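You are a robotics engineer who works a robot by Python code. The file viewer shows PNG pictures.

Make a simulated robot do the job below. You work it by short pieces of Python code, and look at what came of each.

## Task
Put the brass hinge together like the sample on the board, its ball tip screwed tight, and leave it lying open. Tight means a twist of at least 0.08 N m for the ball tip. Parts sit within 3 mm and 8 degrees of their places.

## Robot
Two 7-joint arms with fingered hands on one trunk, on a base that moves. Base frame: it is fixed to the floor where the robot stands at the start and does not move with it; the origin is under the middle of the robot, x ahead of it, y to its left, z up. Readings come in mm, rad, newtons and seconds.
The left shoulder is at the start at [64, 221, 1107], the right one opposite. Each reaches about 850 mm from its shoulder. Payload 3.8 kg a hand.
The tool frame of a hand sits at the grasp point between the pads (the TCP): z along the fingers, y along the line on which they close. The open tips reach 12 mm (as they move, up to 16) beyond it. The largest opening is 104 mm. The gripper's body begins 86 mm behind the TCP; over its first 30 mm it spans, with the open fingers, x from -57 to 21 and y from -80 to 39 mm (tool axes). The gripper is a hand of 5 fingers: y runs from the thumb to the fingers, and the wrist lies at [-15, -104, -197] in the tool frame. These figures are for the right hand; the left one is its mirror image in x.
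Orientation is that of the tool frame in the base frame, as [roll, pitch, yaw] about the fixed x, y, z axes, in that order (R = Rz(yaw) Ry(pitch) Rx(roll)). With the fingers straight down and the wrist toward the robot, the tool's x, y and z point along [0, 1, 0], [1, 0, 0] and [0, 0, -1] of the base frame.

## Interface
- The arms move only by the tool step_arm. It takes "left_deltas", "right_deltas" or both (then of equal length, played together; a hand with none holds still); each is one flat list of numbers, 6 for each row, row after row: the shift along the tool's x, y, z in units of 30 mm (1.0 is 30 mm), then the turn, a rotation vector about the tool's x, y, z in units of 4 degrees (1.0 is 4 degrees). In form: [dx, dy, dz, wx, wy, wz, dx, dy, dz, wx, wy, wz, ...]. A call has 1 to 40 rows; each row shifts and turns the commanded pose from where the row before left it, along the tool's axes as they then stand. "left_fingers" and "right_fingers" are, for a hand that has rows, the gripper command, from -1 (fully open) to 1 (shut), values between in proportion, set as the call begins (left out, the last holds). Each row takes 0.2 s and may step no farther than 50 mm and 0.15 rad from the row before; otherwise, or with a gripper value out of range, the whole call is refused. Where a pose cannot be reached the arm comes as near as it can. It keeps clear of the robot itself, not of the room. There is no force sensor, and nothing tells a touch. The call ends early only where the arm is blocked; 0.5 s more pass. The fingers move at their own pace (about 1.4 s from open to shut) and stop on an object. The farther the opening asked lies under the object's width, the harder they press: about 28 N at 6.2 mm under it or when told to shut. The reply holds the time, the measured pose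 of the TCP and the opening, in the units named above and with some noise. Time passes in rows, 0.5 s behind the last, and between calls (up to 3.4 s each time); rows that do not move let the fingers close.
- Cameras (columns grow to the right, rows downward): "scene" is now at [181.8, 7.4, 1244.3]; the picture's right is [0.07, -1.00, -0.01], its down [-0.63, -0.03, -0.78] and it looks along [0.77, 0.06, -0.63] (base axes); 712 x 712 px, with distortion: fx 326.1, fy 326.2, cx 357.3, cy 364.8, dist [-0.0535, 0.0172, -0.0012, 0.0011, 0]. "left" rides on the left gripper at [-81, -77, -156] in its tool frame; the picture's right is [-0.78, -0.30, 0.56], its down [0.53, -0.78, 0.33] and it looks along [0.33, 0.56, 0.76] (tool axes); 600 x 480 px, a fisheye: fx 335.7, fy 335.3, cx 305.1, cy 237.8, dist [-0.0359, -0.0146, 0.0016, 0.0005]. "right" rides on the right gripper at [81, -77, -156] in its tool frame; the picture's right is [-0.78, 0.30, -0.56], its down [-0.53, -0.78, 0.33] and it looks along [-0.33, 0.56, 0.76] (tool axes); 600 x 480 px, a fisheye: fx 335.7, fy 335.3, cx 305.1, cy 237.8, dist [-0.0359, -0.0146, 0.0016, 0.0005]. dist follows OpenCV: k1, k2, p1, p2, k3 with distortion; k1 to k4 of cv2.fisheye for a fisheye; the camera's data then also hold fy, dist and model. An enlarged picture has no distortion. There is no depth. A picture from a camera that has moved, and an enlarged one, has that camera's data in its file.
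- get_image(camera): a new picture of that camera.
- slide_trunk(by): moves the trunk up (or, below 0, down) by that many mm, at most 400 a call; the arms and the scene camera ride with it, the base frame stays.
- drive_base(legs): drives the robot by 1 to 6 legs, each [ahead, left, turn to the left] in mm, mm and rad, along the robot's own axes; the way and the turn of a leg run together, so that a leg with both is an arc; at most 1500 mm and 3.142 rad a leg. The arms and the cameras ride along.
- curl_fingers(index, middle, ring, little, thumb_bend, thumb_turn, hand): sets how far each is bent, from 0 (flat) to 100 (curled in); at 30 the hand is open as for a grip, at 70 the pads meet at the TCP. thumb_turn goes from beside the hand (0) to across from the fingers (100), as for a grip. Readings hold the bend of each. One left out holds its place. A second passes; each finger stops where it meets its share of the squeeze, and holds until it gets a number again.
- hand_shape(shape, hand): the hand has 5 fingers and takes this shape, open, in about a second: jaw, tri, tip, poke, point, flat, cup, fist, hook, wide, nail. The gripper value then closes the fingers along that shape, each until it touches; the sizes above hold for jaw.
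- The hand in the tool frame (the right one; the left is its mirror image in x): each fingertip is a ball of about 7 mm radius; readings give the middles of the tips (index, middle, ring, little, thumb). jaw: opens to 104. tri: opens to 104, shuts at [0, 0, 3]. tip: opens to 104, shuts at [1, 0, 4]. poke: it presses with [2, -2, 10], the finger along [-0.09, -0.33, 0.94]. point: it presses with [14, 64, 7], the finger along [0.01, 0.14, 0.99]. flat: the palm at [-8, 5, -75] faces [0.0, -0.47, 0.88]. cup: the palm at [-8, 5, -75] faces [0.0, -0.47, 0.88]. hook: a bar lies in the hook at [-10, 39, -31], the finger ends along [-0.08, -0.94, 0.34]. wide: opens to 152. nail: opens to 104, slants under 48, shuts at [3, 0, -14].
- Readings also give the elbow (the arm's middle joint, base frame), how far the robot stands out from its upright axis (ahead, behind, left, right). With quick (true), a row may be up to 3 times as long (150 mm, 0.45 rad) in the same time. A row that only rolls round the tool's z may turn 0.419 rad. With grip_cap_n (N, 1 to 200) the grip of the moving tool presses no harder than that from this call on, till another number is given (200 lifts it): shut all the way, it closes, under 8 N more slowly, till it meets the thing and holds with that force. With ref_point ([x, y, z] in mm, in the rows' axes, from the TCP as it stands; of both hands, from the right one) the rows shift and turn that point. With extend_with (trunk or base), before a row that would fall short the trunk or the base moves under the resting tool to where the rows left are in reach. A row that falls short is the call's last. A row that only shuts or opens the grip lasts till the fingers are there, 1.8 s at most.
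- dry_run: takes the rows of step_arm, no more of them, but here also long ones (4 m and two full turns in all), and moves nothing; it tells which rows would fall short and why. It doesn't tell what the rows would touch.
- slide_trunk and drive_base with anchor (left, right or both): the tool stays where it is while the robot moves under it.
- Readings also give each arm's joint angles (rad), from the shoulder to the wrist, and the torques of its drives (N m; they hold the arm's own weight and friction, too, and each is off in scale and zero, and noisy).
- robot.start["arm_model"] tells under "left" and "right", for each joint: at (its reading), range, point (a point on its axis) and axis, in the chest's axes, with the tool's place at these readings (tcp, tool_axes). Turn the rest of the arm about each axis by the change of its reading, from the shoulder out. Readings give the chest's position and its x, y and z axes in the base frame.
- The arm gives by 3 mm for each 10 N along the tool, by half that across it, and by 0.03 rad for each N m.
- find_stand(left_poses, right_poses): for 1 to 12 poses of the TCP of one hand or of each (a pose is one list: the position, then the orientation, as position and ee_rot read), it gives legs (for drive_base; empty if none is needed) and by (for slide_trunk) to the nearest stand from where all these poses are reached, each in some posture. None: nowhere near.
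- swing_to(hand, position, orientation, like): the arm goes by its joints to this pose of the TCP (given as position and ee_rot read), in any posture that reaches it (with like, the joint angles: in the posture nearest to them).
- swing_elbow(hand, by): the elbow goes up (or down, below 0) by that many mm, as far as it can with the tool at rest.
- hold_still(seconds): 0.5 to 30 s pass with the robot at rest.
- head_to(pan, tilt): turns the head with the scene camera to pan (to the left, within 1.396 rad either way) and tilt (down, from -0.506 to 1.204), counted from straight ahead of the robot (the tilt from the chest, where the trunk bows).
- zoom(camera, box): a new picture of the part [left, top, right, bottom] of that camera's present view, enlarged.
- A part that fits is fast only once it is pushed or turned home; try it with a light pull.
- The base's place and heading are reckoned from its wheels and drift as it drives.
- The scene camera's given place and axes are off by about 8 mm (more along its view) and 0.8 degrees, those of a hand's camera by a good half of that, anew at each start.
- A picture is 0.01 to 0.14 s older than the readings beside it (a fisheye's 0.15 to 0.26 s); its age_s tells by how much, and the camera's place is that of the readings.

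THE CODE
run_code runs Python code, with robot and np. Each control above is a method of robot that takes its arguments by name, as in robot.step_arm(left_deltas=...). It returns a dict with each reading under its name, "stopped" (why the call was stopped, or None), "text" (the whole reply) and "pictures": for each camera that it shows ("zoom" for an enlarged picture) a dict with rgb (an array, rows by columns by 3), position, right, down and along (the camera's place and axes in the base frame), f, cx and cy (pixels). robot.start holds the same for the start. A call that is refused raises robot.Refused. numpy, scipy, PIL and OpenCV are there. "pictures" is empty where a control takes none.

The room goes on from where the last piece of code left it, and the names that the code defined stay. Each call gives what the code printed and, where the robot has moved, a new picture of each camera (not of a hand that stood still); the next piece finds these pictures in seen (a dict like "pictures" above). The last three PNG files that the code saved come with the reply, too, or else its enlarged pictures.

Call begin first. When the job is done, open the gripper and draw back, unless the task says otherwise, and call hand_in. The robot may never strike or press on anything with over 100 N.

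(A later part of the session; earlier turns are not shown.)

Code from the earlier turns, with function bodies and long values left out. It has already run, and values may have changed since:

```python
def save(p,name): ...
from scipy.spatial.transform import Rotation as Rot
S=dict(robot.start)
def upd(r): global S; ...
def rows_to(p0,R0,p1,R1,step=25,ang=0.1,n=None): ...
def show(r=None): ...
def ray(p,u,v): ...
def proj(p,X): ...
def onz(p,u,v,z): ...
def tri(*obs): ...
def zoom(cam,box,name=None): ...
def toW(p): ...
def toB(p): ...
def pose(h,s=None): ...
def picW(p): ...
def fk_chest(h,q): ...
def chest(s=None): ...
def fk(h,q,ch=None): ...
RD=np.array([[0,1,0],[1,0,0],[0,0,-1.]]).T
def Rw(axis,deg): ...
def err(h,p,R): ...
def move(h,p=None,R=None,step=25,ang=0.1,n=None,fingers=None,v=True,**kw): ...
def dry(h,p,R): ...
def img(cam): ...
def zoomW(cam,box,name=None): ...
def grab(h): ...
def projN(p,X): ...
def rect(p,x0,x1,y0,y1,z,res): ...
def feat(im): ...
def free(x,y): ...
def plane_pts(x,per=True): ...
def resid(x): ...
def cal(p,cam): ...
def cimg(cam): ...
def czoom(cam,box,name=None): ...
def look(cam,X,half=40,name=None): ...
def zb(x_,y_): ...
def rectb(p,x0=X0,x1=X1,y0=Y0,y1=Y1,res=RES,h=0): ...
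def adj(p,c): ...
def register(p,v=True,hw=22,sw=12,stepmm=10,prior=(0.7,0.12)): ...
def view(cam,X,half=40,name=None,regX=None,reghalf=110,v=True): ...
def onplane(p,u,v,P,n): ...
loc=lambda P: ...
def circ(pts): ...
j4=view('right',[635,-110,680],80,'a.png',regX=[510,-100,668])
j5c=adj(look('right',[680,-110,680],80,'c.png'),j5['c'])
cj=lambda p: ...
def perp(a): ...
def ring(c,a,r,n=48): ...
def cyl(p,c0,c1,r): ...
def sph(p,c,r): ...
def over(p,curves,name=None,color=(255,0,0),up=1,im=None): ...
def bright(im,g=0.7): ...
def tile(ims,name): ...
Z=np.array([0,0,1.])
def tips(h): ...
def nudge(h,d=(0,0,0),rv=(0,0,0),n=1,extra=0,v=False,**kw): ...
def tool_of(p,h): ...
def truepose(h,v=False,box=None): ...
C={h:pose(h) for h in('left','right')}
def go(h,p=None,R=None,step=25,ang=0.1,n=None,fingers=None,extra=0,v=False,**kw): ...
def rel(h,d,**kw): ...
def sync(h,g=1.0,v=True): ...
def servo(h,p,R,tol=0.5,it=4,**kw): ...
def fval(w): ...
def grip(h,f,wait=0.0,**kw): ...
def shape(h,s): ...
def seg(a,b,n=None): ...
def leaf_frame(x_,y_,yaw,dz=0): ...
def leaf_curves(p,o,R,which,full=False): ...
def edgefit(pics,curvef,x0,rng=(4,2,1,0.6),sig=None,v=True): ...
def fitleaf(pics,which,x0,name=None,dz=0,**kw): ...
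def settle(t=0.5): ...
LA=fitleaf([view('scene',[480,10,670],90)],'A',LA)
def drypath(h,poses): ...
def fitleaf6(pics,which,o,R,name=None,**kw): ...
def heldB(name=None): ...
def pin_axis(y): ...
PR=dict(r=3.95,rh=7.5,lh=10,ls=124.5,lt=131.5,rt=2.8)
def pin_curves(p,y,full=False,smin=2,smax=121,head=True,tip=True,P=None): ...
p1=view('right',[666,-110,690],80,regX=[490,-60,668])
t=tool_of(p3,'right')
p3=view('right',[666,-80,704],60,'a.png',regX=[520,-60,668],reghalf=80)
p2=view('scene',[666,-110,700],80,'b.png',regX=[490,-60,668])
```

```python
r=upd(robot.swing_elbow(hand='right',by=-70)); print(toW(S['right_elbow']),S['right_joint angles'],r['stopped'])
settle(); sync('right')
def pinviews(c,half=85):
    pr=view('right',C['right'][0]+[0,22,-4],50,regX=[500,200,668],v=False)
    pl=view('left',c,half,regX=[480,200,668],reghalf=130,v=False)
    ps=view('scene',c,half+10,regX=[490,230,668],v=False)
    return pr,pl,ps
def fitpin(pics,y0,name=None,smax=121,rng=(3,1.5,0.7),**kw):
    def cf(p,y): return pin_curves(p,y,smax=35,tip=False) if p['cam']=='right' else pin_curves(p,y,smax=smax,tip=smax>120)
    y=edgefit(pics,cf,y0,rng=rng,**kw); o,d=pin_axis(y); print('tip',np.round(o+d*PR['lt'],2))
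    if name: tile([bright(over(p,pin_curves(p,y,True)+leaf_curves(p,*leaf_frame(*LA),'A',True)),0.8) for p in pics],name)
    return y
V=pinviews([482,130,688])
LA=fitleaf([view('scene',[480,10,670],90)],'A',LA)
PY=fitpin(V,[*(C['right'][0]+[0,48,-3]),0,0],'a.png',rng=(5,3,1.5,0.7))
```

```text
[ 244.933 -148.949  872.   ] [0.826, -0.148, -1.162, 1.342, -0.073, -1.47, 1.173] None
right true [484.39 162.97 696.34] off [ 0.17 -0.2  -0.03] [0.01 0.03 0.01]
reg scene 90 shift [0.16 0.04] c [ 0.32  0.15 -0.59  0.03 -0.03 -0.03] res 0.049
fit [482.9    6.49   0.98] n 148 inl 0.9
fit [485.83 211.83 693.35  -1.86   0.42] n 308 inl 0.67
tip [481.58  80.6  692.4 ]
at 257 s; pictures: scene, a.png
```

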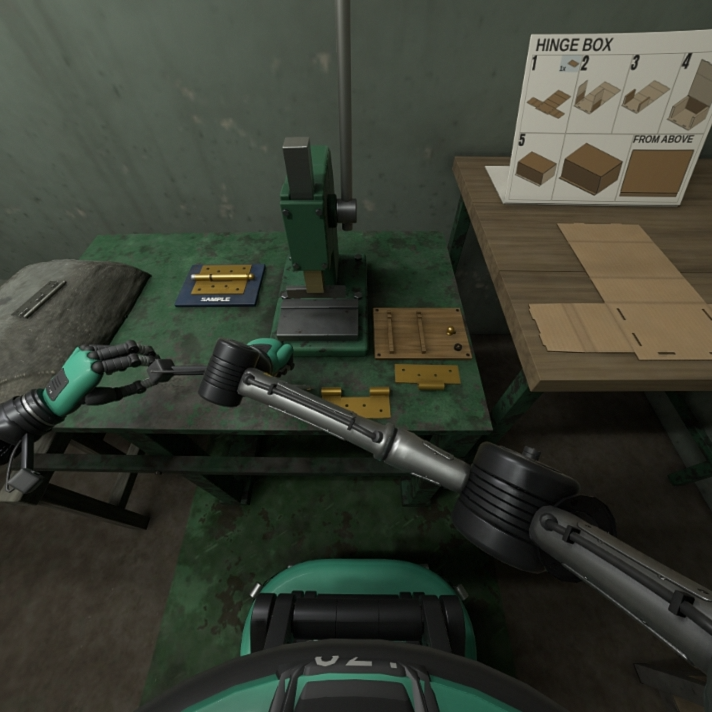

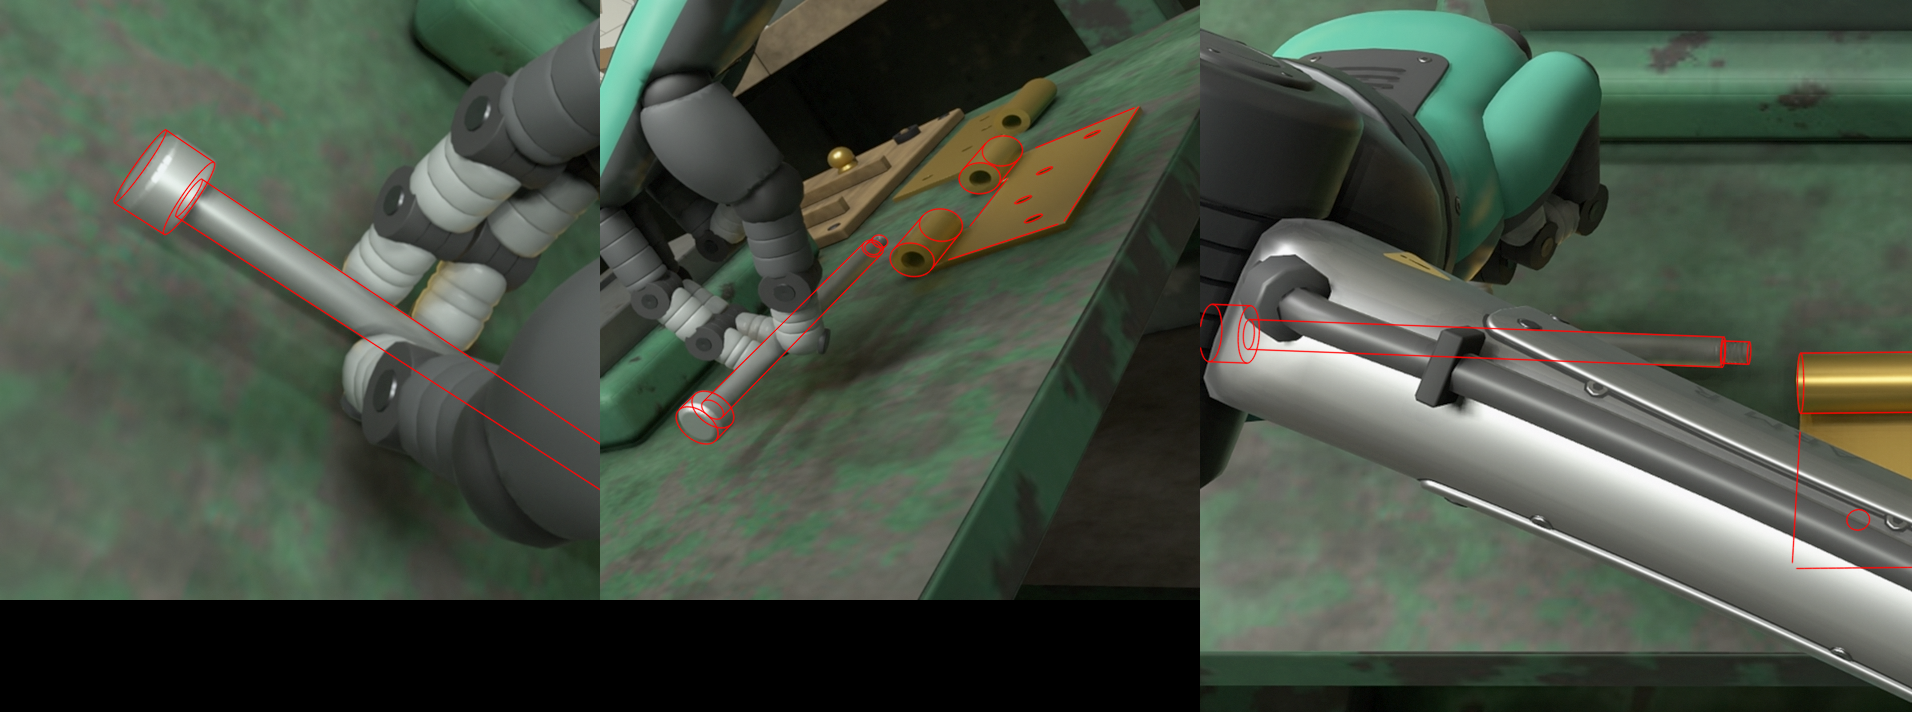

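```python
def rot_between(a,b):
    v=np.cross(a,b); s=np.linalg.norm(v); return np.eye(3) if s<1e-9 else Rot.from_rotvec(v/s*np.arctan2(s,a@b)).as_matrix()
def carry(h,P0,d0,P1,d1,gain=1.0,**kw):
    "move the hand so that the held point P0 with direction d0 goes to P1, d1"
    Q=rot_between(d0,d1); Q=Rot.from_rotvec(gain*Rot.from_matrix(Q).as_rotvec()).as_matrix(); P1=P0+gain*(P1-P0)
    p,R=C[h]; return go(h,P1+Q@(p-P0),Q@R,**kw)
def pin_to(depth,pitch=0.9,dz=0,gain=1.0,**kw):
    global PY
    oA,RA_=leaf_frame(*LA); M=oA+RA_@[0,62.1,0]+[0,0,dz]
    y=np.array([0,0,0,LA[2],pitch]); d1=pin_axis(y)[1]; T1=M+d1*depth
    o,d=pin_axis(PY); carry('right',o+d*PR['lt'],d,T1,d1,gain,**kw)
    y[:3]=T1-d1*PR['lt']; PY=PY+gain*(y-PY)
def pin_report():
    oA,RA_=leaf_frame(*LA); o,d=pin_axis(PY); T=RA_.T@(o+d*PR['lt']-oA)
    print('tip in leaf frame: side %.2f depth %.2f up %.2f  yaw %.2f pitch %.2f'%(T[0],62.1-T[1],T[2],PY[3]-LA[2],PY[4]),'w',S['right_width'])
LA=np.array([482.9,6.55,1.08])
pin_to(-8,dz=3,step=5); settle()
V=pinviews([482,130,680]); PY=fitpin(V,PY); pin_report()
pin_to(-4,dz=0.2,step=3); settle()
V=pinviews([482,130,680]); PY=fitpin(V,PY,'a.png'); pin_report()
z=view('left',[482,72,677],20,'b.png',regX=[480,200,668],reghalf=130)
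```

```text
fit [478.17 207.59 680.93   2.52   0.34] n 286 inl 0.63
tip [483.94  76.42 680.15]
tip in leaf frame: side 2.36 depth -7.74 up 3.71  yaw 1.44 pitch 0.34 w 3.2
fit [478.9  203.73 679.41   1.42   0.68] n 287 inl 0.6
tip [482.15  72.48 677.87]
tip in leaf frame: side 0.49 depth -3.83 up 1.42  yaw 0.34 pitch 0.68 w 2.9
reg left 405 shift [-0.68  0.88] c [ 0.44 -0.22 -0.91 -0.09 -0.13  0.05] res 0.088
at 259 s; pictures: scene, right, a.png, b.png
```

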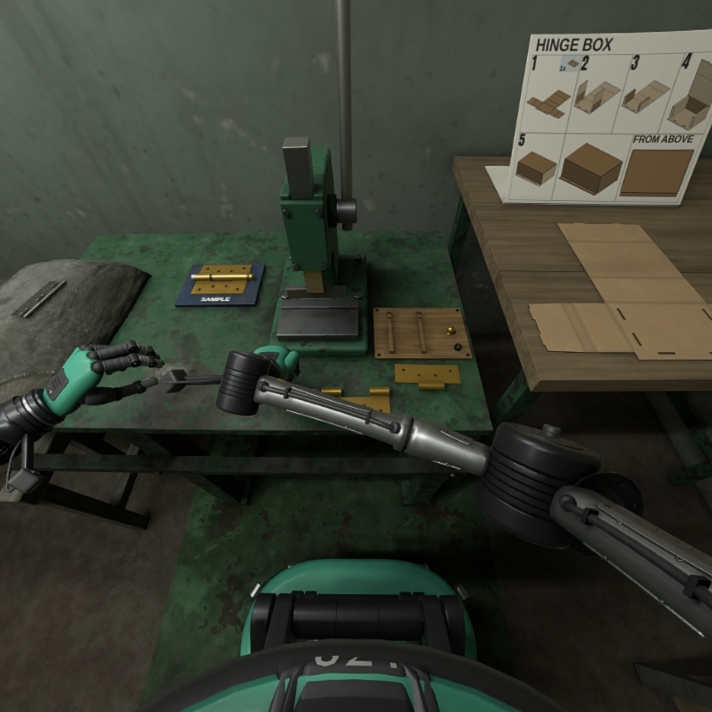

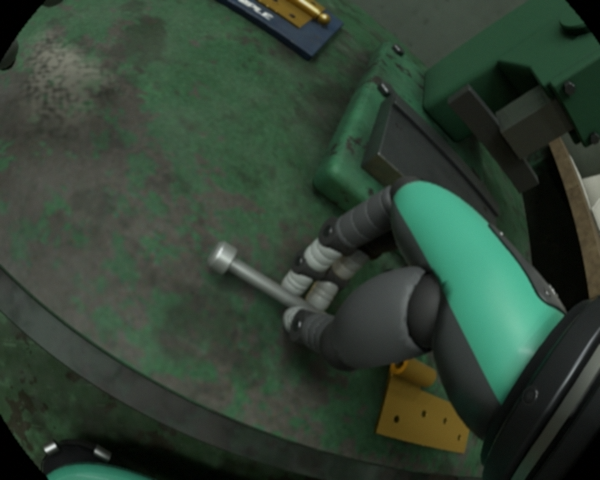

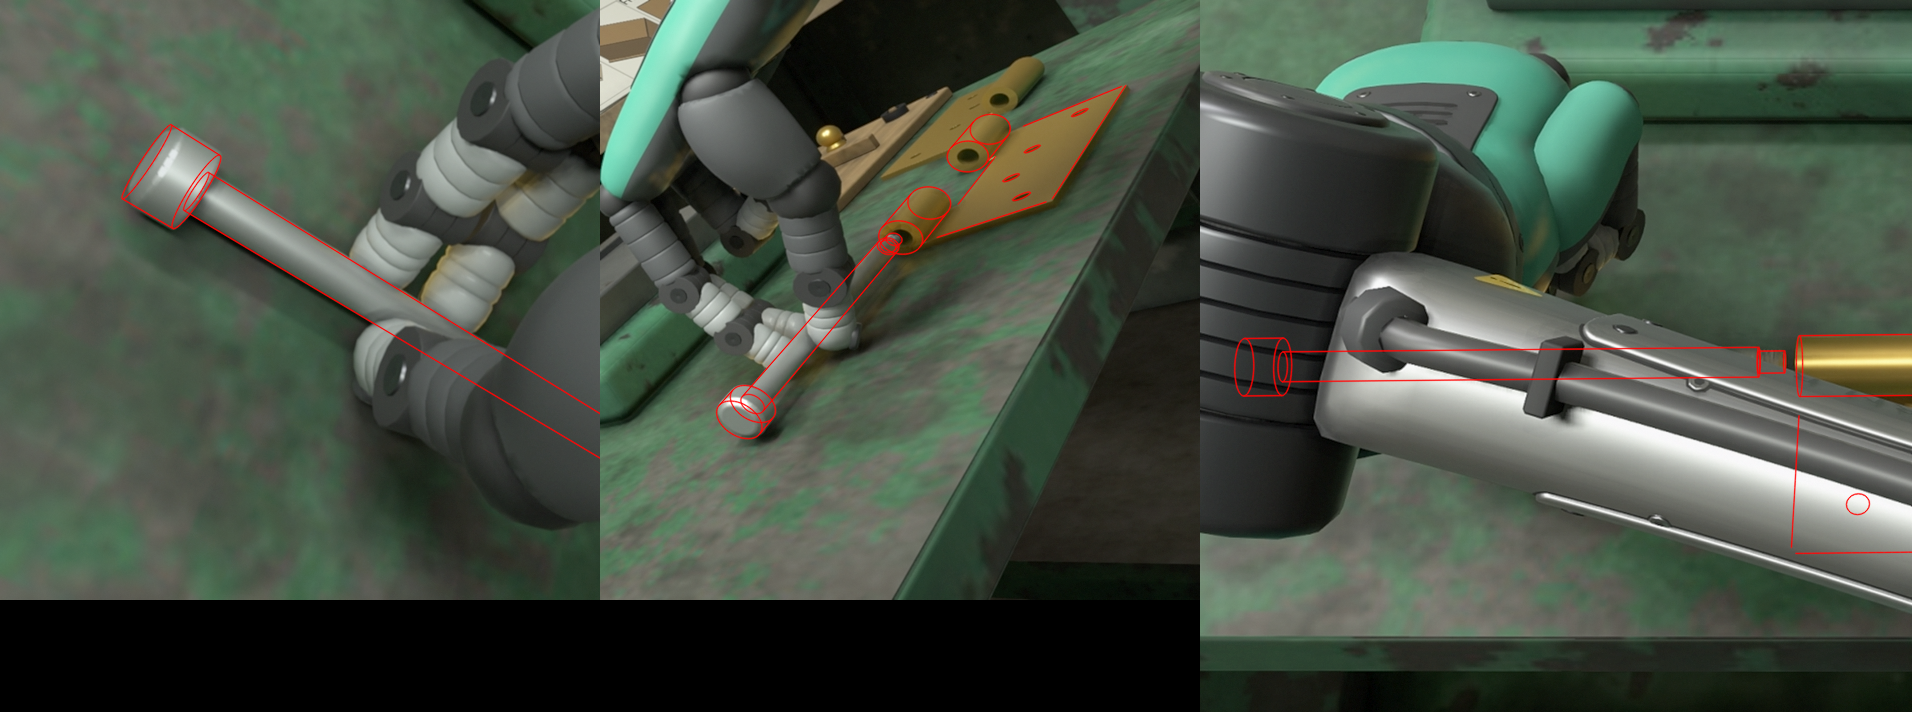

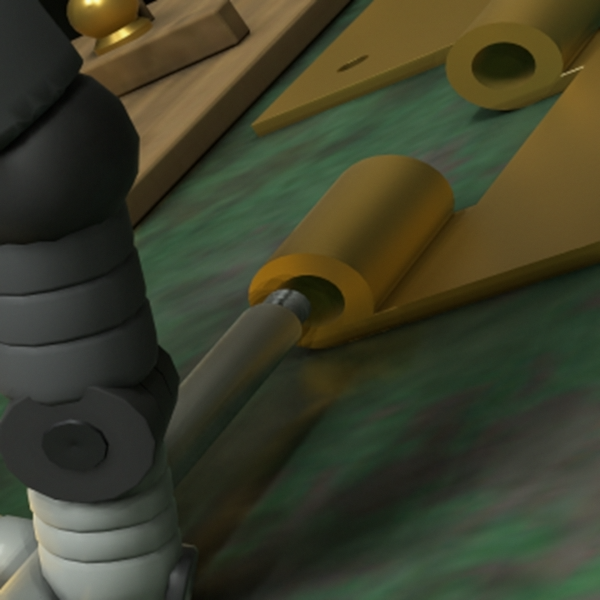

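```python
def fitpin(pics,y0,name=None,smax=121,rng=(3,1.5,0.7),**kw):
    def cf(p,y):
        if p['cam']=='right': return pin_curves(p,y,smax=35,tip=False)
        if p['cam']=='scene': return pin_curves(p,y,smin=smax-12,smax=smax,head=False,tip=smax>120)
        return pin_curves(p,y,smax=28,tip=False)+pin_curves(p,y,smin=75,smax=smax,head=False,tip=False)
    y=edgefit(pics,cf,y0,rng=rng,**kw)
    if name: tile([bright(over(p,pin_curves(p,y,True)+leaf_curves(p,*leaf_frame(*LA),'A',True)),0.8) for p in pics],name)
    return y
PY=fitpin(V,PY); pin_report()
for i in range(3):
    pin_to(-2,pitch=1.0,step=3,gain=0.85); settle()
    V=pinviews([482,130,680]); PY=fitpin(V,PY,'a.png'); pin_report()
    oA,RA_=leaf_frame(*LA); o,d=pin_axis(PY); T=RA_.T@(o+d*PR['lt']-oA)
    if abs(T[0])<0.6 and abs(T[2])<0.5: break
print('TCP',tool_of(V[0],'right')[0])
z=view('left',[482,72,677],20,'b.png',regX=[480,200,668],reghalf=130)
```

```text
fit [478.9  203.77 679.55   1.49   0.81] n 153 inl 0.73
tip in leaf frame: side 0.66 depth -3.87 up 1.24  yaw 0.41 pitch 0.81 w 2.9
fit [478.89 201.97 678.41   0.97   0.7 ] n 155 inl 0.64
tip in leaf frame: side -0.59 depth -2.07 up 0.37  yaw -0.11 pitch 0.70 w 2.9
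TCP [479.69  153.742 680.953]
reg left 402 shift [-0.84  1.02] c [ 0.46 -0.15 -0.86 -0.1  -0.13  0.04] res 0.087
at 260 s; pictures: scene, a.png, b.png
```

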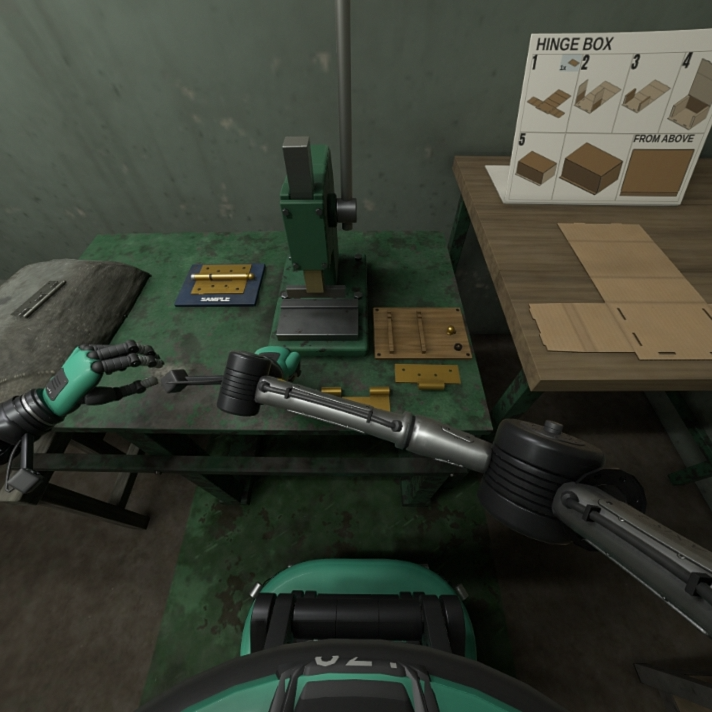

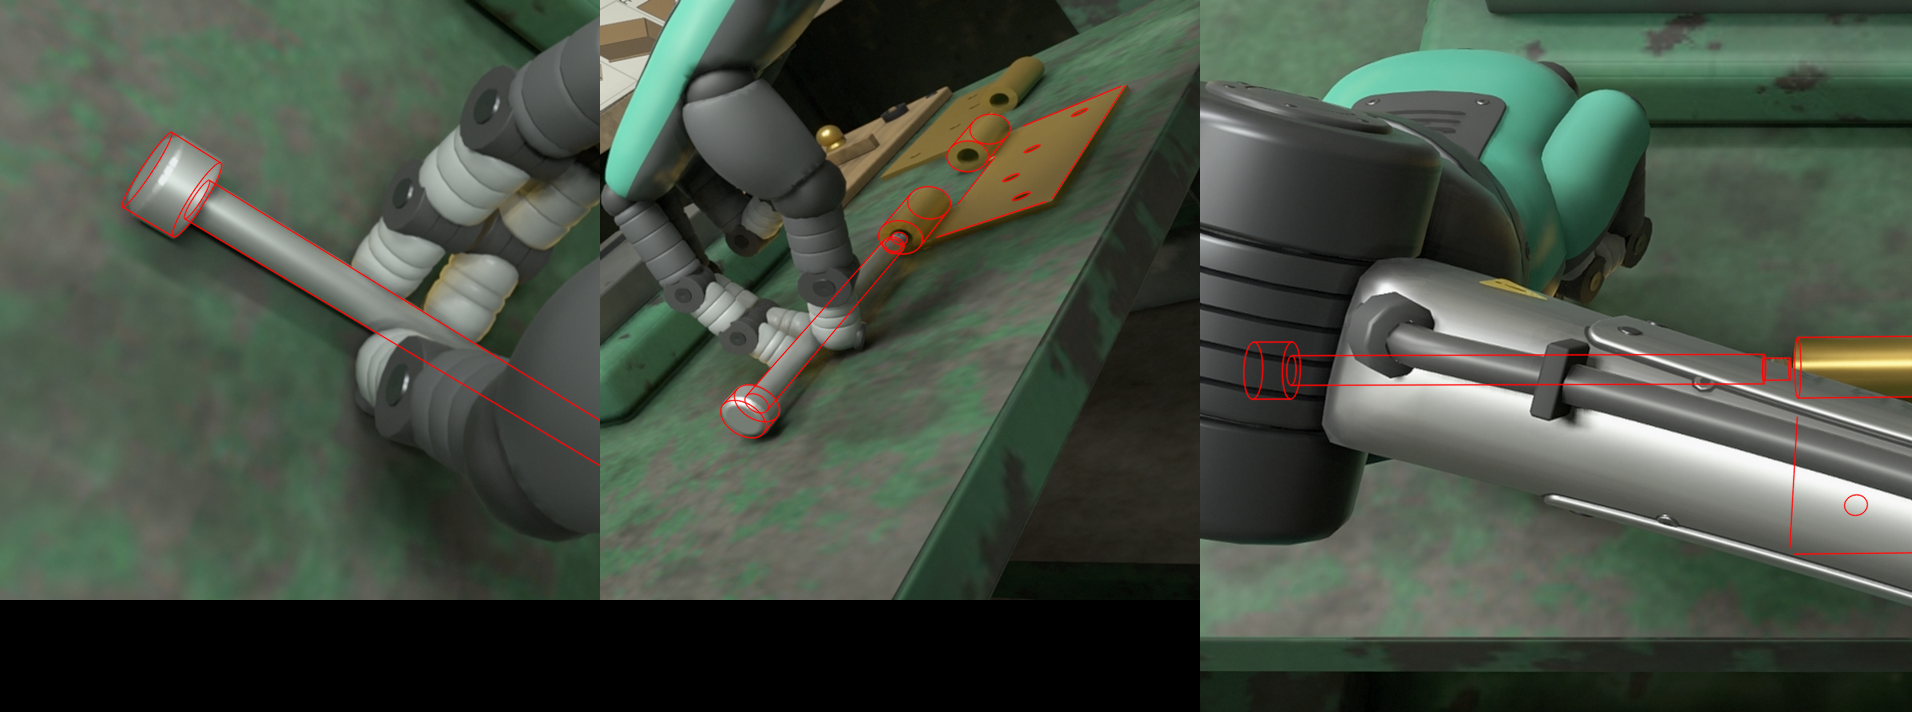

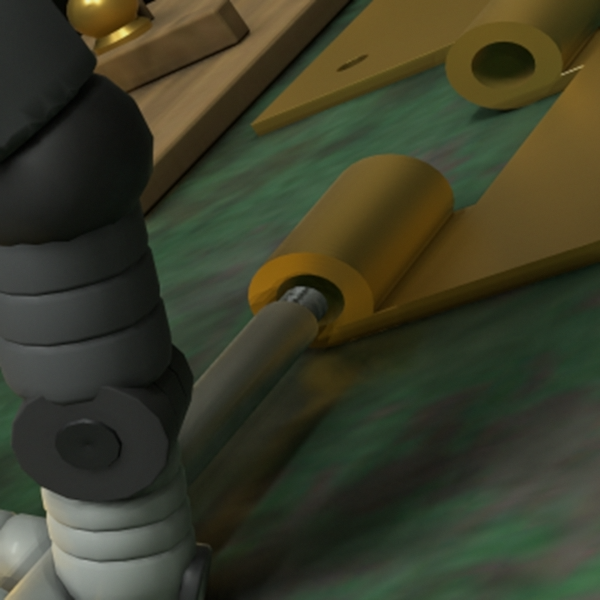

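```python
def checkA(name=None):
    global LA
    a=view('scene',[470,0,670],80,regX=[480,-60,668],v=False); b=view('left',[470,10,672],70,regX=[480,200,668],reghalf=130,v=False)
    LA=fitleaf([a,b],'A',LA,name); return a,b
pin_to(5,pitch=0.9,step=2,gain=1); settle()
z=view('left',[482,72,677],20,regX=[480,200,668],reghalf=130,v=False)
pin_to(14,pitch=0.8,step=2); settle()
checkA(); V=pinviews([482,120,680]); PY=fitpin(V[:2],PY,'a.png',smax=112); pin_report()
z2=view('left',[482,72,677],20,regX=[480,200,668],reghalf=130,v=False); tile([z['rgb'],z2['rgb']],'b.png')
```

```text
fit [482.53   7.12   1.12] n 314 inl 0.84
fit [480.18 187.14 677.49   1.06   0.96] n 129 inl 0.69
tip in leaf frame: side 1.03 depth 13.35 up -1.15  yaw -0.06 pitch 0.96 w 1.8
at 264 s; pictures: scene, right, a.png, b.png
```

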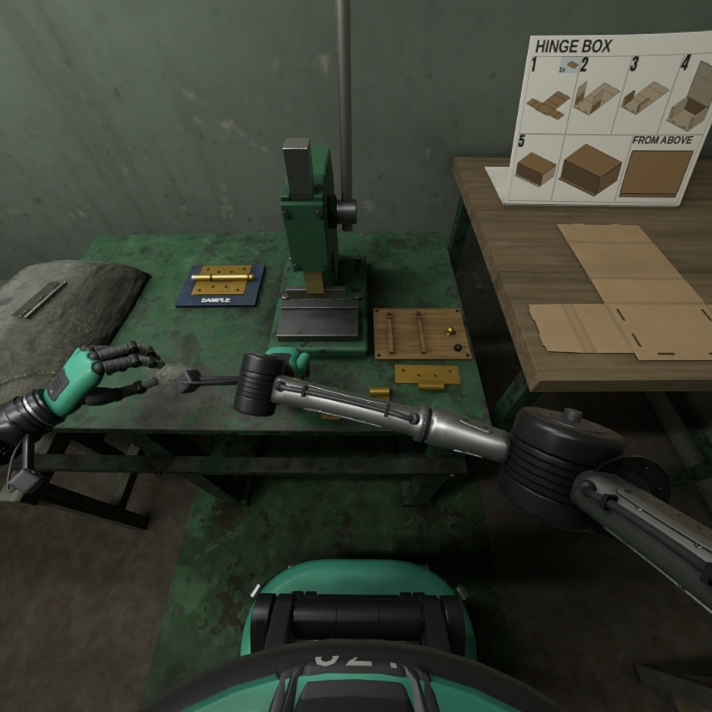

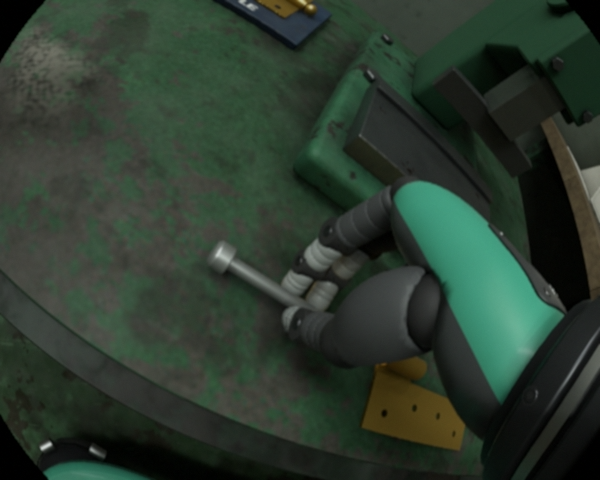

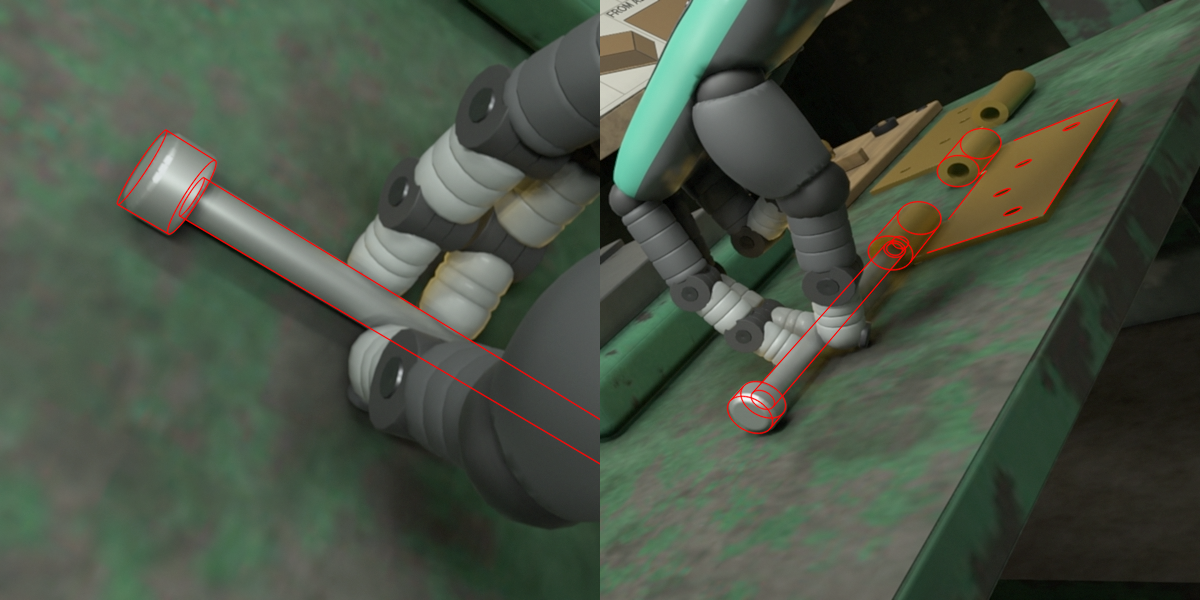

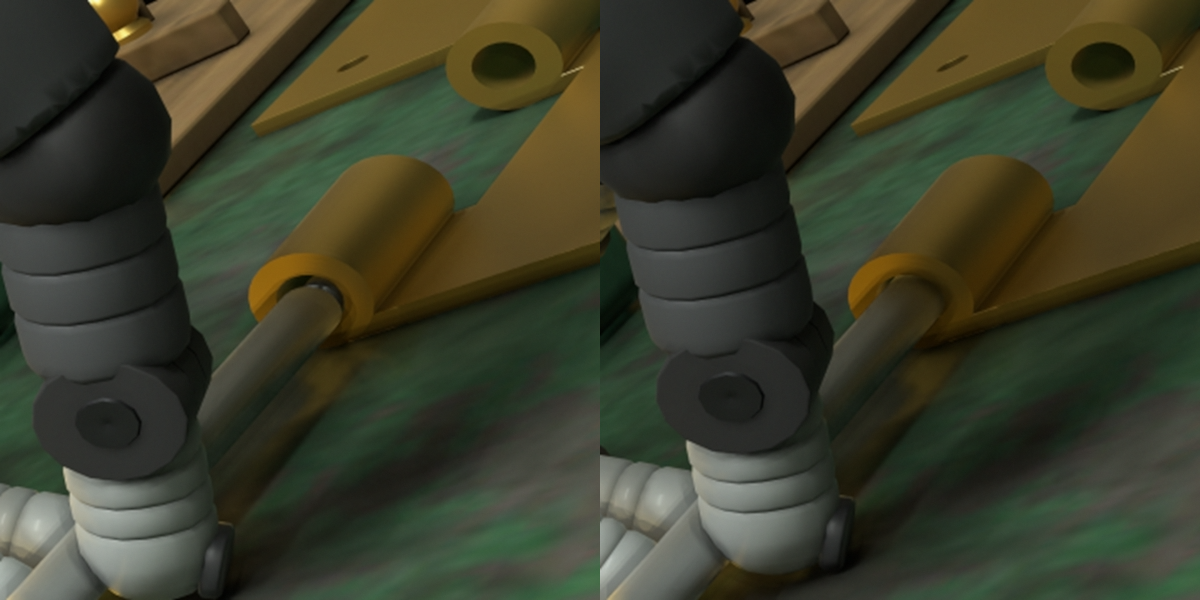

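```python
LA=np.array([482.9,6.55,1.08]); aA=Rw('z',LA[2])@np.array([0,1.,0])
rel('right',-aA*19+[0,0,-0.2],step=2.5); settle()
PY[:3]+=-aA*19
V=pinviews([482,110,680]); PY=fitpin(V[:2],PY,smax=92); pin_report()
z=view('left',[482,60,677],25,regX=[480,200,668],reghalf=130,v=False)
grip('right',fval(22),wait=0.5); rel('right',[0,0,50],step=8)
go('right',[470,-100,770],RD); settle()
a,b=checkA()
V=[view('scene',[482,100,677],90,regX=[490,230,668]),view('left',[482,110,677],70,regX=[480,200,668],reghalf=130)]
PY=edgefit(V,lambda p,y:pin_curves(p,y,smax=90,tip=False),PY,rng=(2,1,.6)); pin_report()
tile([over(p,pin_curves(p,PY,True)) for p in V]+[z['rgb']],'a.png')
```

```text
fit [478.62 166.76 678.62   2.11   1.55] n 112 inl 0.76
tip in leaf frame: side 1.09 depth 33.07 up -1.38  yaw 1.03 pitch 1.55 w 3.6
right width 21.8 [62.0, 62.0, 95.0, 97.0, 62.0, 100.0] [[9.3, 17.5, 4.6], [-8.2, 18.0, 3.7], [0.5, -18.6, 2.8]]
fit [482.59   6.67   1.14] n 366 inl 0.86
reg scene 282 shift [0.14 0.21] c [ 0.24  1.14  0.93  0.1  -0.06  0.02] res 0.041
reg left 478 shift [-0.74  0.91] c [ 0.49 -0.24 -0.81 -0.09 -0.12  0.05] res 0.088
fit [477.6  166.87 678.08   2.35   1.53] n 203 inl 0.73
tip in leaf frame: side 0.98 depth 33.05 up -1.86  yaw 1.21 pitch 1.53 w 21.8
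at 273 s; pictures: scene, right, a.png
```

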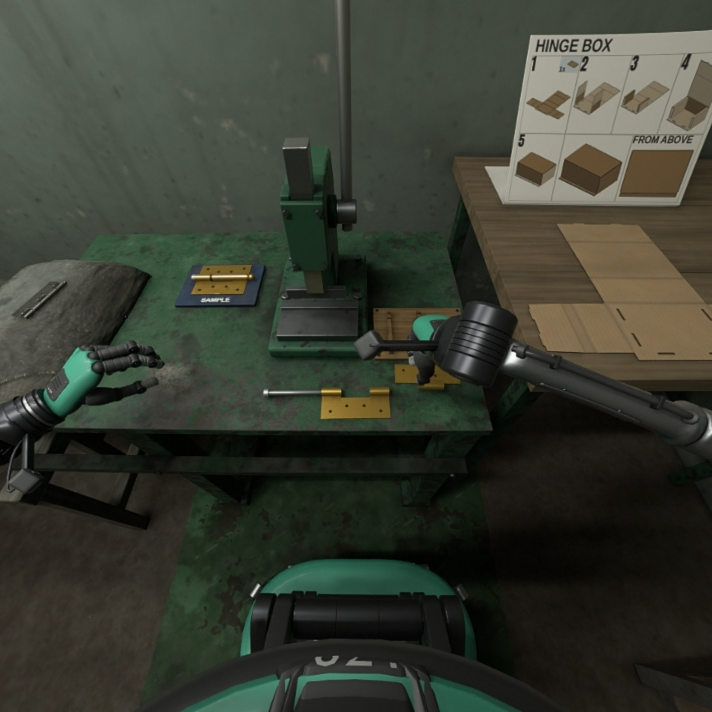

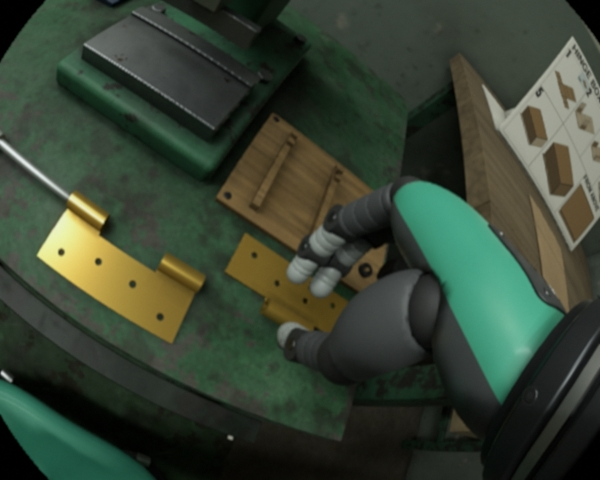

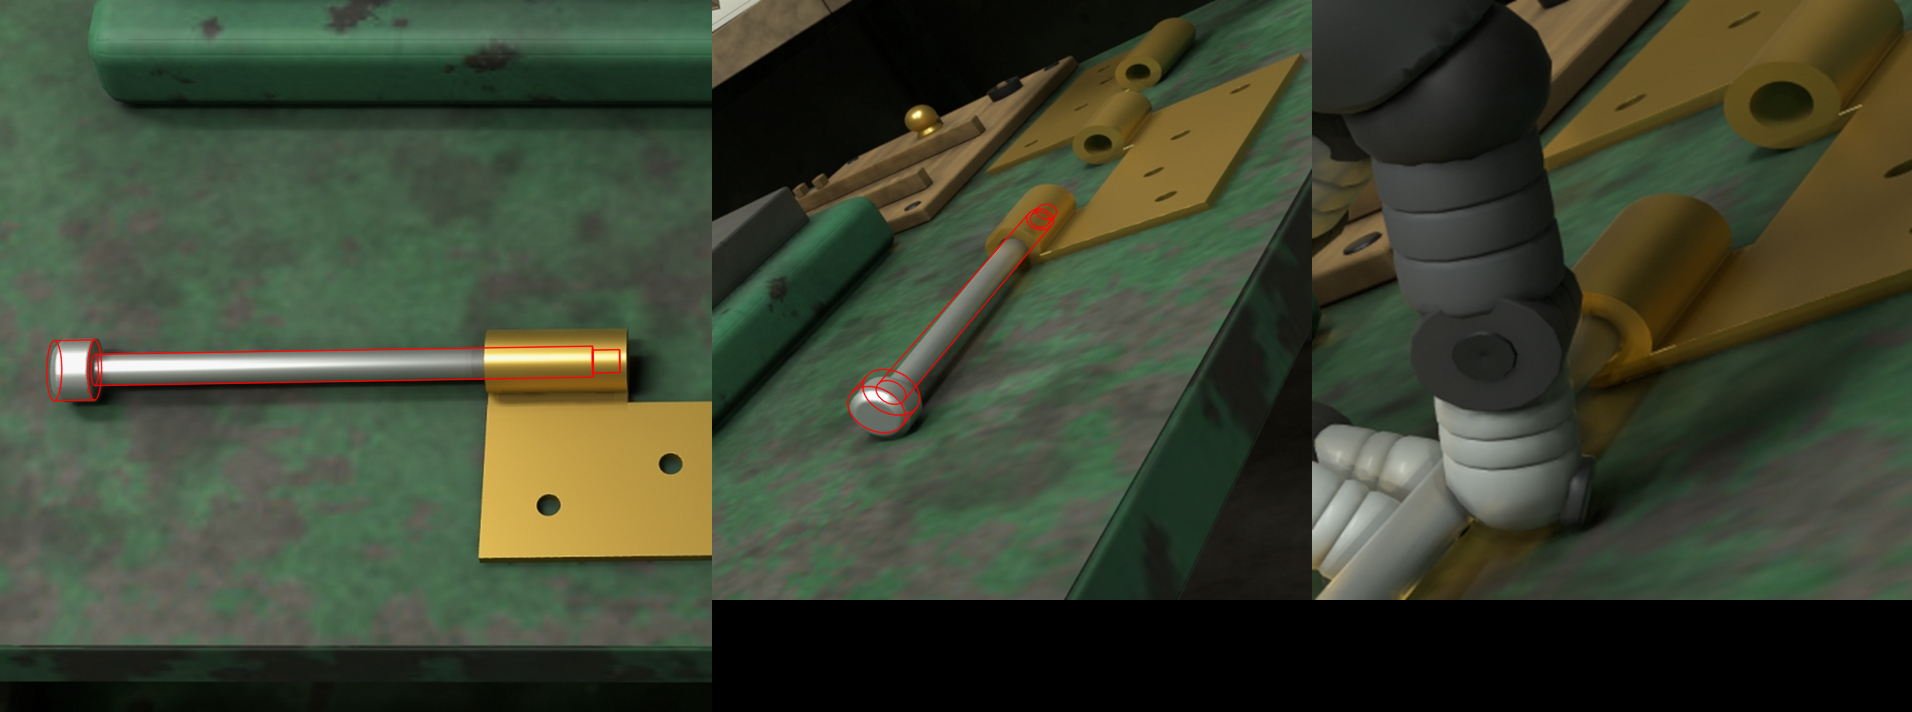

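```python
go('right',[470,-130,800],RD); settle()
t1=look('scene',[450,-275,770],70); t2=look('left',[450,-275,770],120)
go('right',[400,-150,830],Rw('z',-35)@RD); settle()
t3=look('right',[450,-275,770],70)
tile([bright(t['rgb']) for t in(t1,t2,t3)],'a.png')
```

```text
at 277 s; pictures: scene, right, a.png
```

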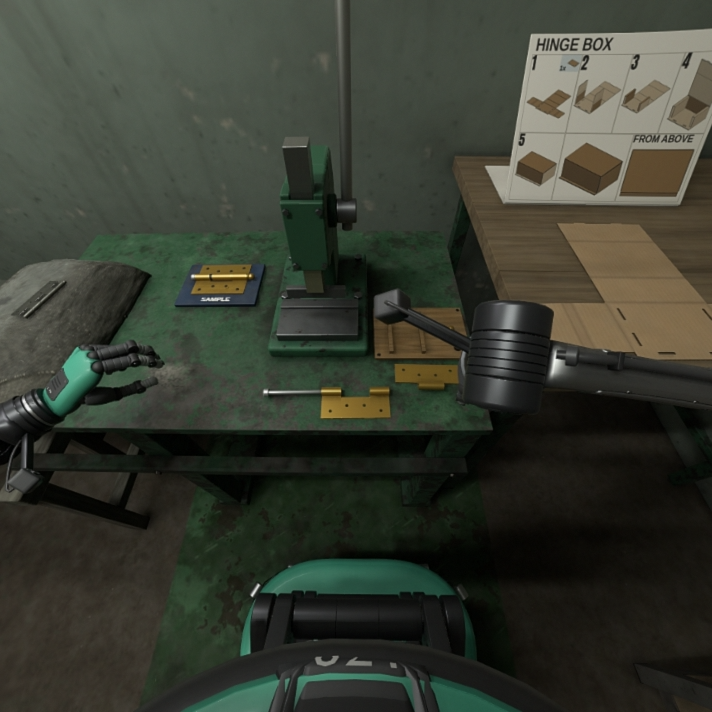

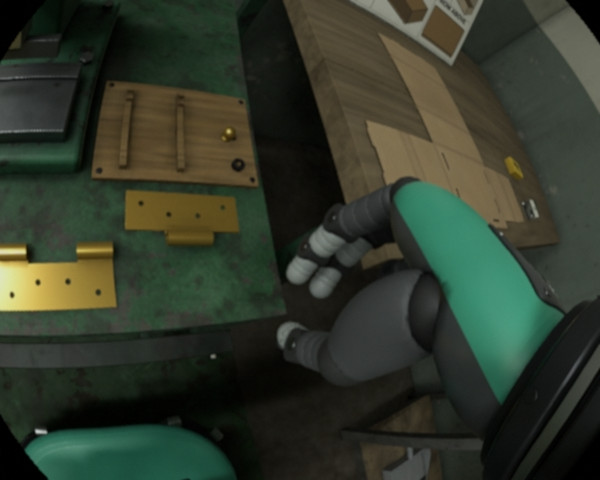

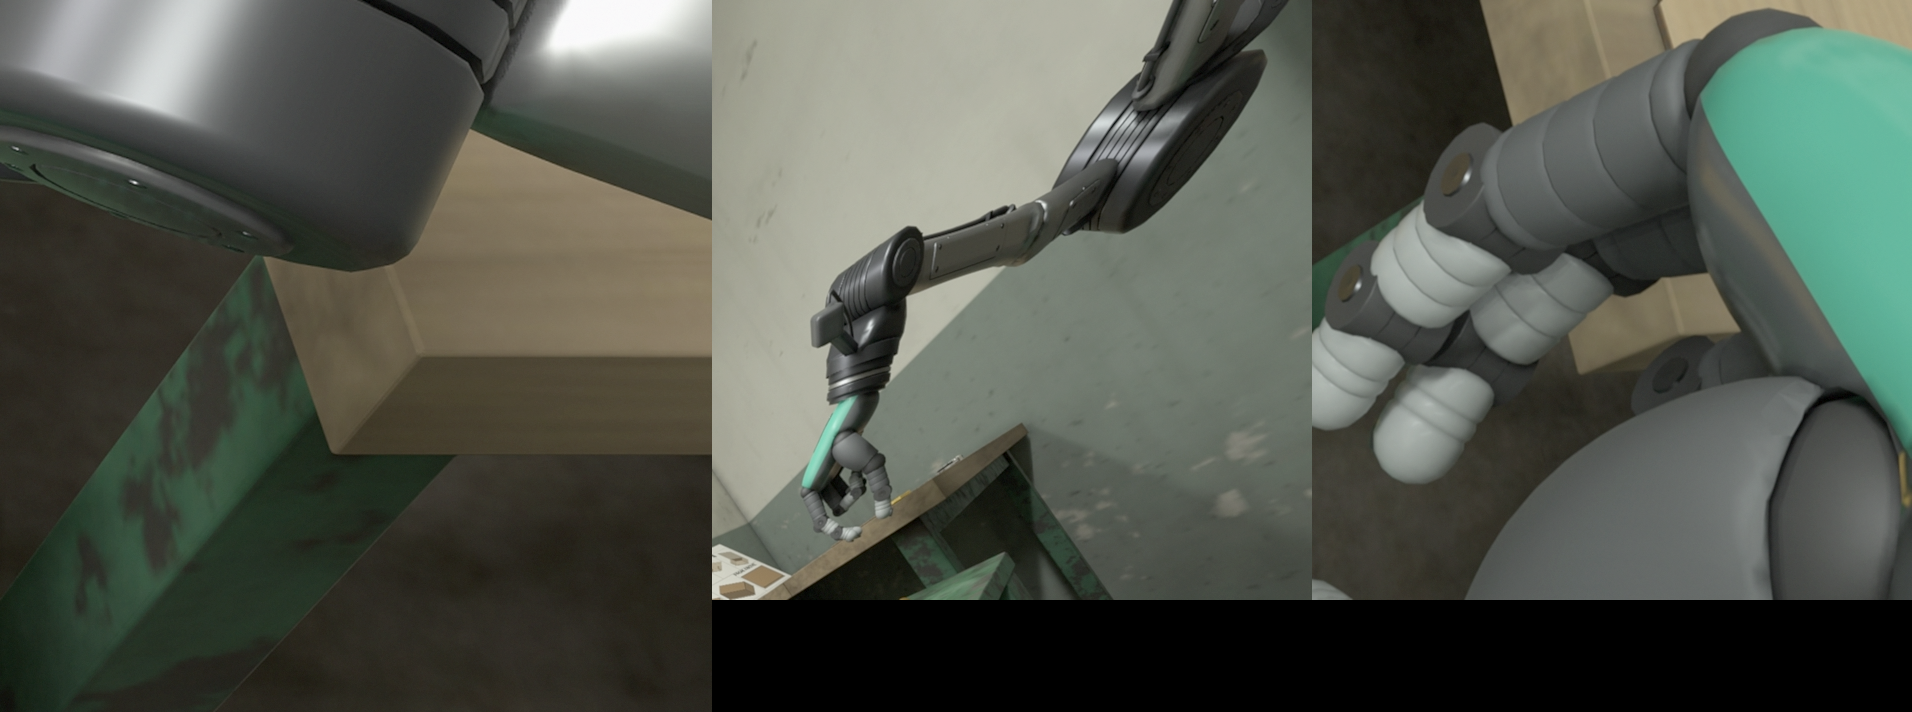

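```python
print('bottom',tri((t1,334,453),(t3,1579-1312,373)),tri((t1,334,453),(t2,921-712,515),(t3,1579-1312,373)))
print('top',tri((t1,420,356),(t3,1676-1312,334)))
rw=cimg('right')
for zt in(785,):
    print([np.round(onz(rw,*q,zt),1) for q in [(301,3),(330,85),(352,148)]])
    print([np.round(onz(rw,*q,zt-35),1) for q in [(284,3),(318,115),(342,197)]])
```

```text
bottom (array([ 432.415, -267.995,  765.111]), array([0.149, 0.149])) (array([ 442.552, -269.548,  761.951]), array([ 7.449, 16.872,  9.686]))
top (array([ 432.97 , -268.723,  796.647]), array([0.324, 0.324]))
[array([ 838.5, -278.5,  785. ]), array([ 644.9, -274.6,  785. ]), array([ 554.7, -276.6,  785. ])]
[array([ 889.8, -278.9,  750. ]), array([ 624.9, -277. ,  750. ]), array([ 514.7, -279.3,  750. ])]
at 277 s; pictures: none, as the robot has not moved
```

```python
RW=Rw('z',-30)@Rw('x',-4)@RD
RS=Rw('y',-80)@Rw('z',90)@RD
PIN_T=np.array([2.8,0,-8.5])   # washer centre in the tool frame, nail shape
WCc=np.array([585.3,-201.2,679.3])
print(drypath('right',[(WCc-RW@PIN_T+[0,0,60],RW),(WCc-RW@PIN_T,RW),(WCc-RW@PIN_T+[0,0,40],RW),([480,-130,720],RW),([470,-130,720],Rw('z',90)@RD),([440,-130,710],RS),([445,-130,673],RS)]))
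shape('right','nail'); grip('right',fval(27))
go('right',[520,-150,780],RW); go('right',WCc-RW@PIN_T+[0,15,60],RW); go('right',WCc-RW@PIN_T+[0,4,25],RW,step=10); settle()
z=view('right',WCc,35,regX=[490,-170,668],reghalf=80); t=tool_of(z,'right'); print(t[0],C['right'][0])
def ringfit(pics,c0,a,name=None,**kw):
    y=edgefit(pics,lambda p,y:[ring([y[0],y[1],c0[2]],a,8,40),ring([y[0],y[1],c0[2]],a,4.35,24)],c0[:2],**kw); return y
T=tips('right')@t[1].T+t[0]; print(T[[0,4]])
im=over(z,cyl(z,WCc-3*Z,WCc+3*Z,8)+[ring(WCc+3*Z,Z,4.35)]+sum([sph(z,q,7) for q in T[[0,4]]],[]))
z2=look('scene',[570,-240,760],90); z3=look('left',[585,-230,730],110)
tile([bright(im),z2['rgb'],z3['rgb']],'a.png')
```

```text
every row is in reach
right width 26.8 [71.0, 93.0, 95.0, 96.0, 50.0, 100.0] [[2.1, 20.1, -14.3], [-9.1, -4.2, -48.6], [1.9, -21.2, -15.2]]
reg right 15 shift [-0.72  0.98] c [-0.42  0.43 -0.13 -0.15  0.01  0.1 ] res 0.272
[ 581.844 -198.442  694.875] [ 583.607 -200.132  696.016]
[[ 601.668 -206.82   708.2  ]
 [ 564.332 -184.683  709.301]]
at 285 s; pictures: scene, right, a.png
```

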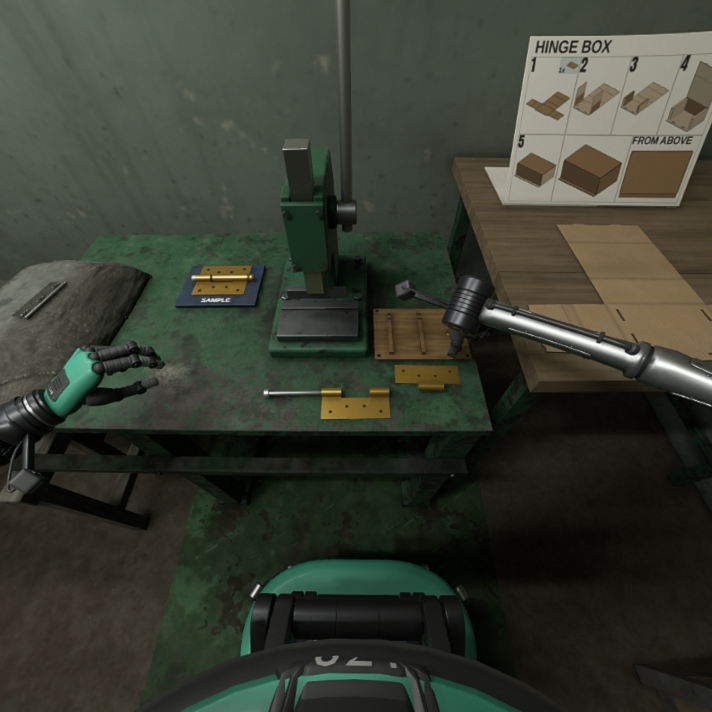

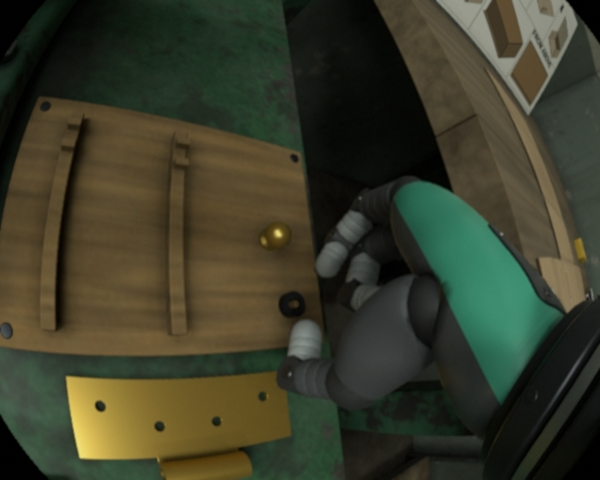

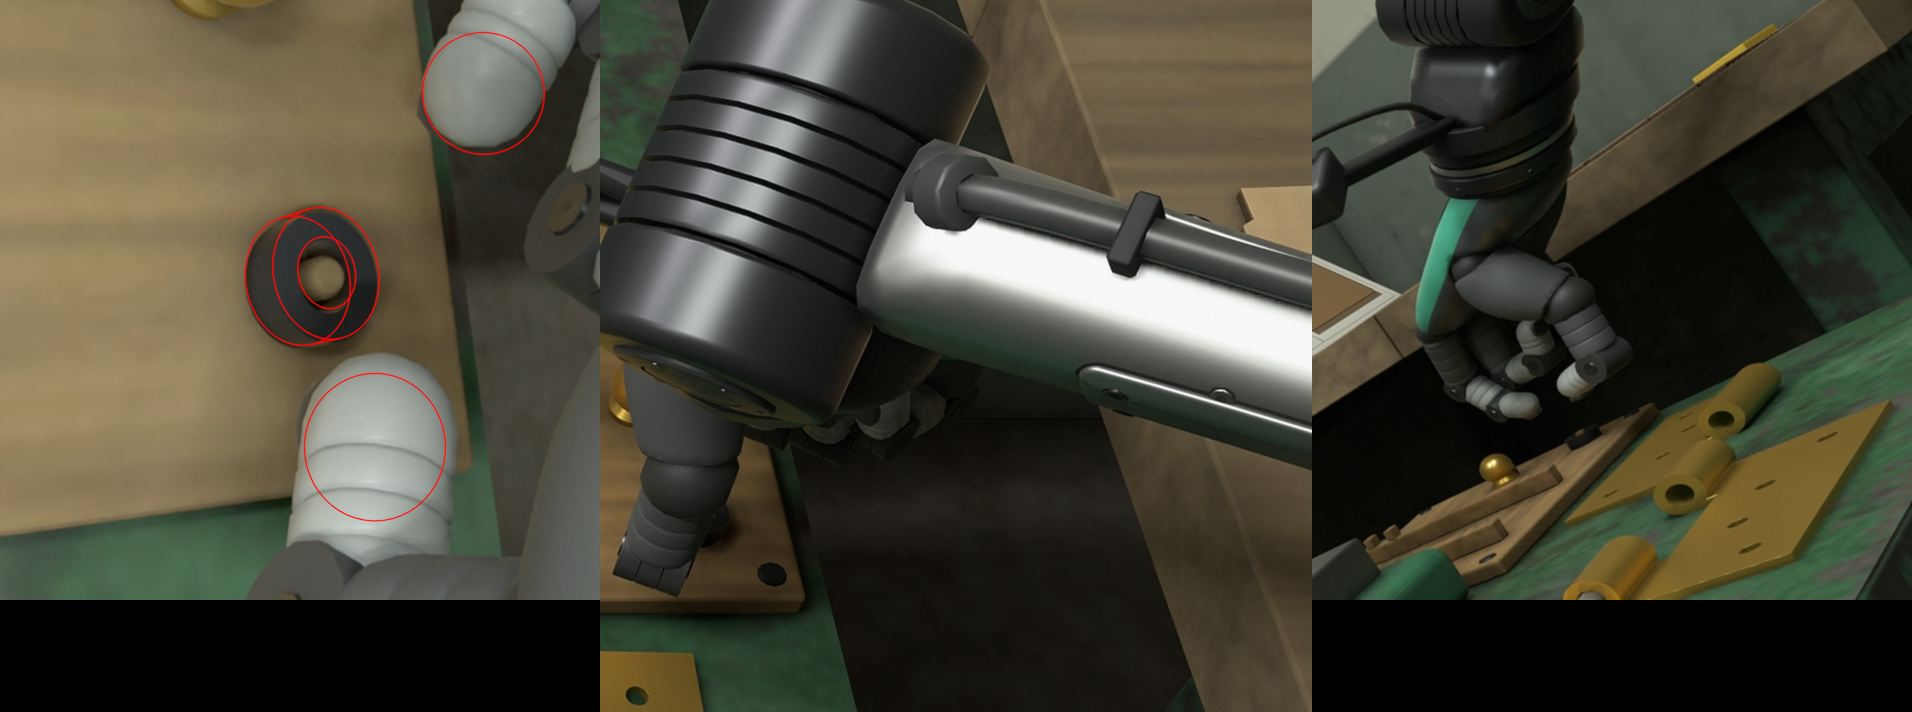

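```python
C['right']=(t[0].copy(),C['right'][1])
PIN_T=np.array([2.4,-0.2,-8.5])
PW=WCc-RW@PIN_T
go('right',PW+[0,0,3],RW,step=5); settle()
def wlook():
    z=view('right',WCc,30,regX=[490,-150,668],reghalf=90); t=tool_of(z,'right'); T=tips('right')@t[1].T+t[0]
    print('tcp',t[0],'read',pose('right')[0],'mid',T[[0,4]].mean(0),'washer in tool',t[1].T@(WCc-t[0]))
    im=over(z,cyl(z,WCc-3*Z,WCc+3*Z,8)+[ring(WCc+3*Z,Z,4.35)]+sum([sph(z,q,7) for q in T[[0,4]]],[]))
    z3=look('left',[585,-201,690],35)
    tile([bright(im),bright(z3['rgb'])],'a.png'); return t
t=wlook()
```

```text
reg right 23 shift [-2.31 -0.21] c [ 0.19  1.06  0.01 -0.34  0.12  0.04] res 0.192
tcp [ 584.08  -205.107  673.388] read [ 585.002 -205.7    673.8  ] mid [ 585.279 -202.395  687.256] washer in tool [ 3.535 -0.907 -6.197]
at 287 s; pictures: scene, right, a.png
```

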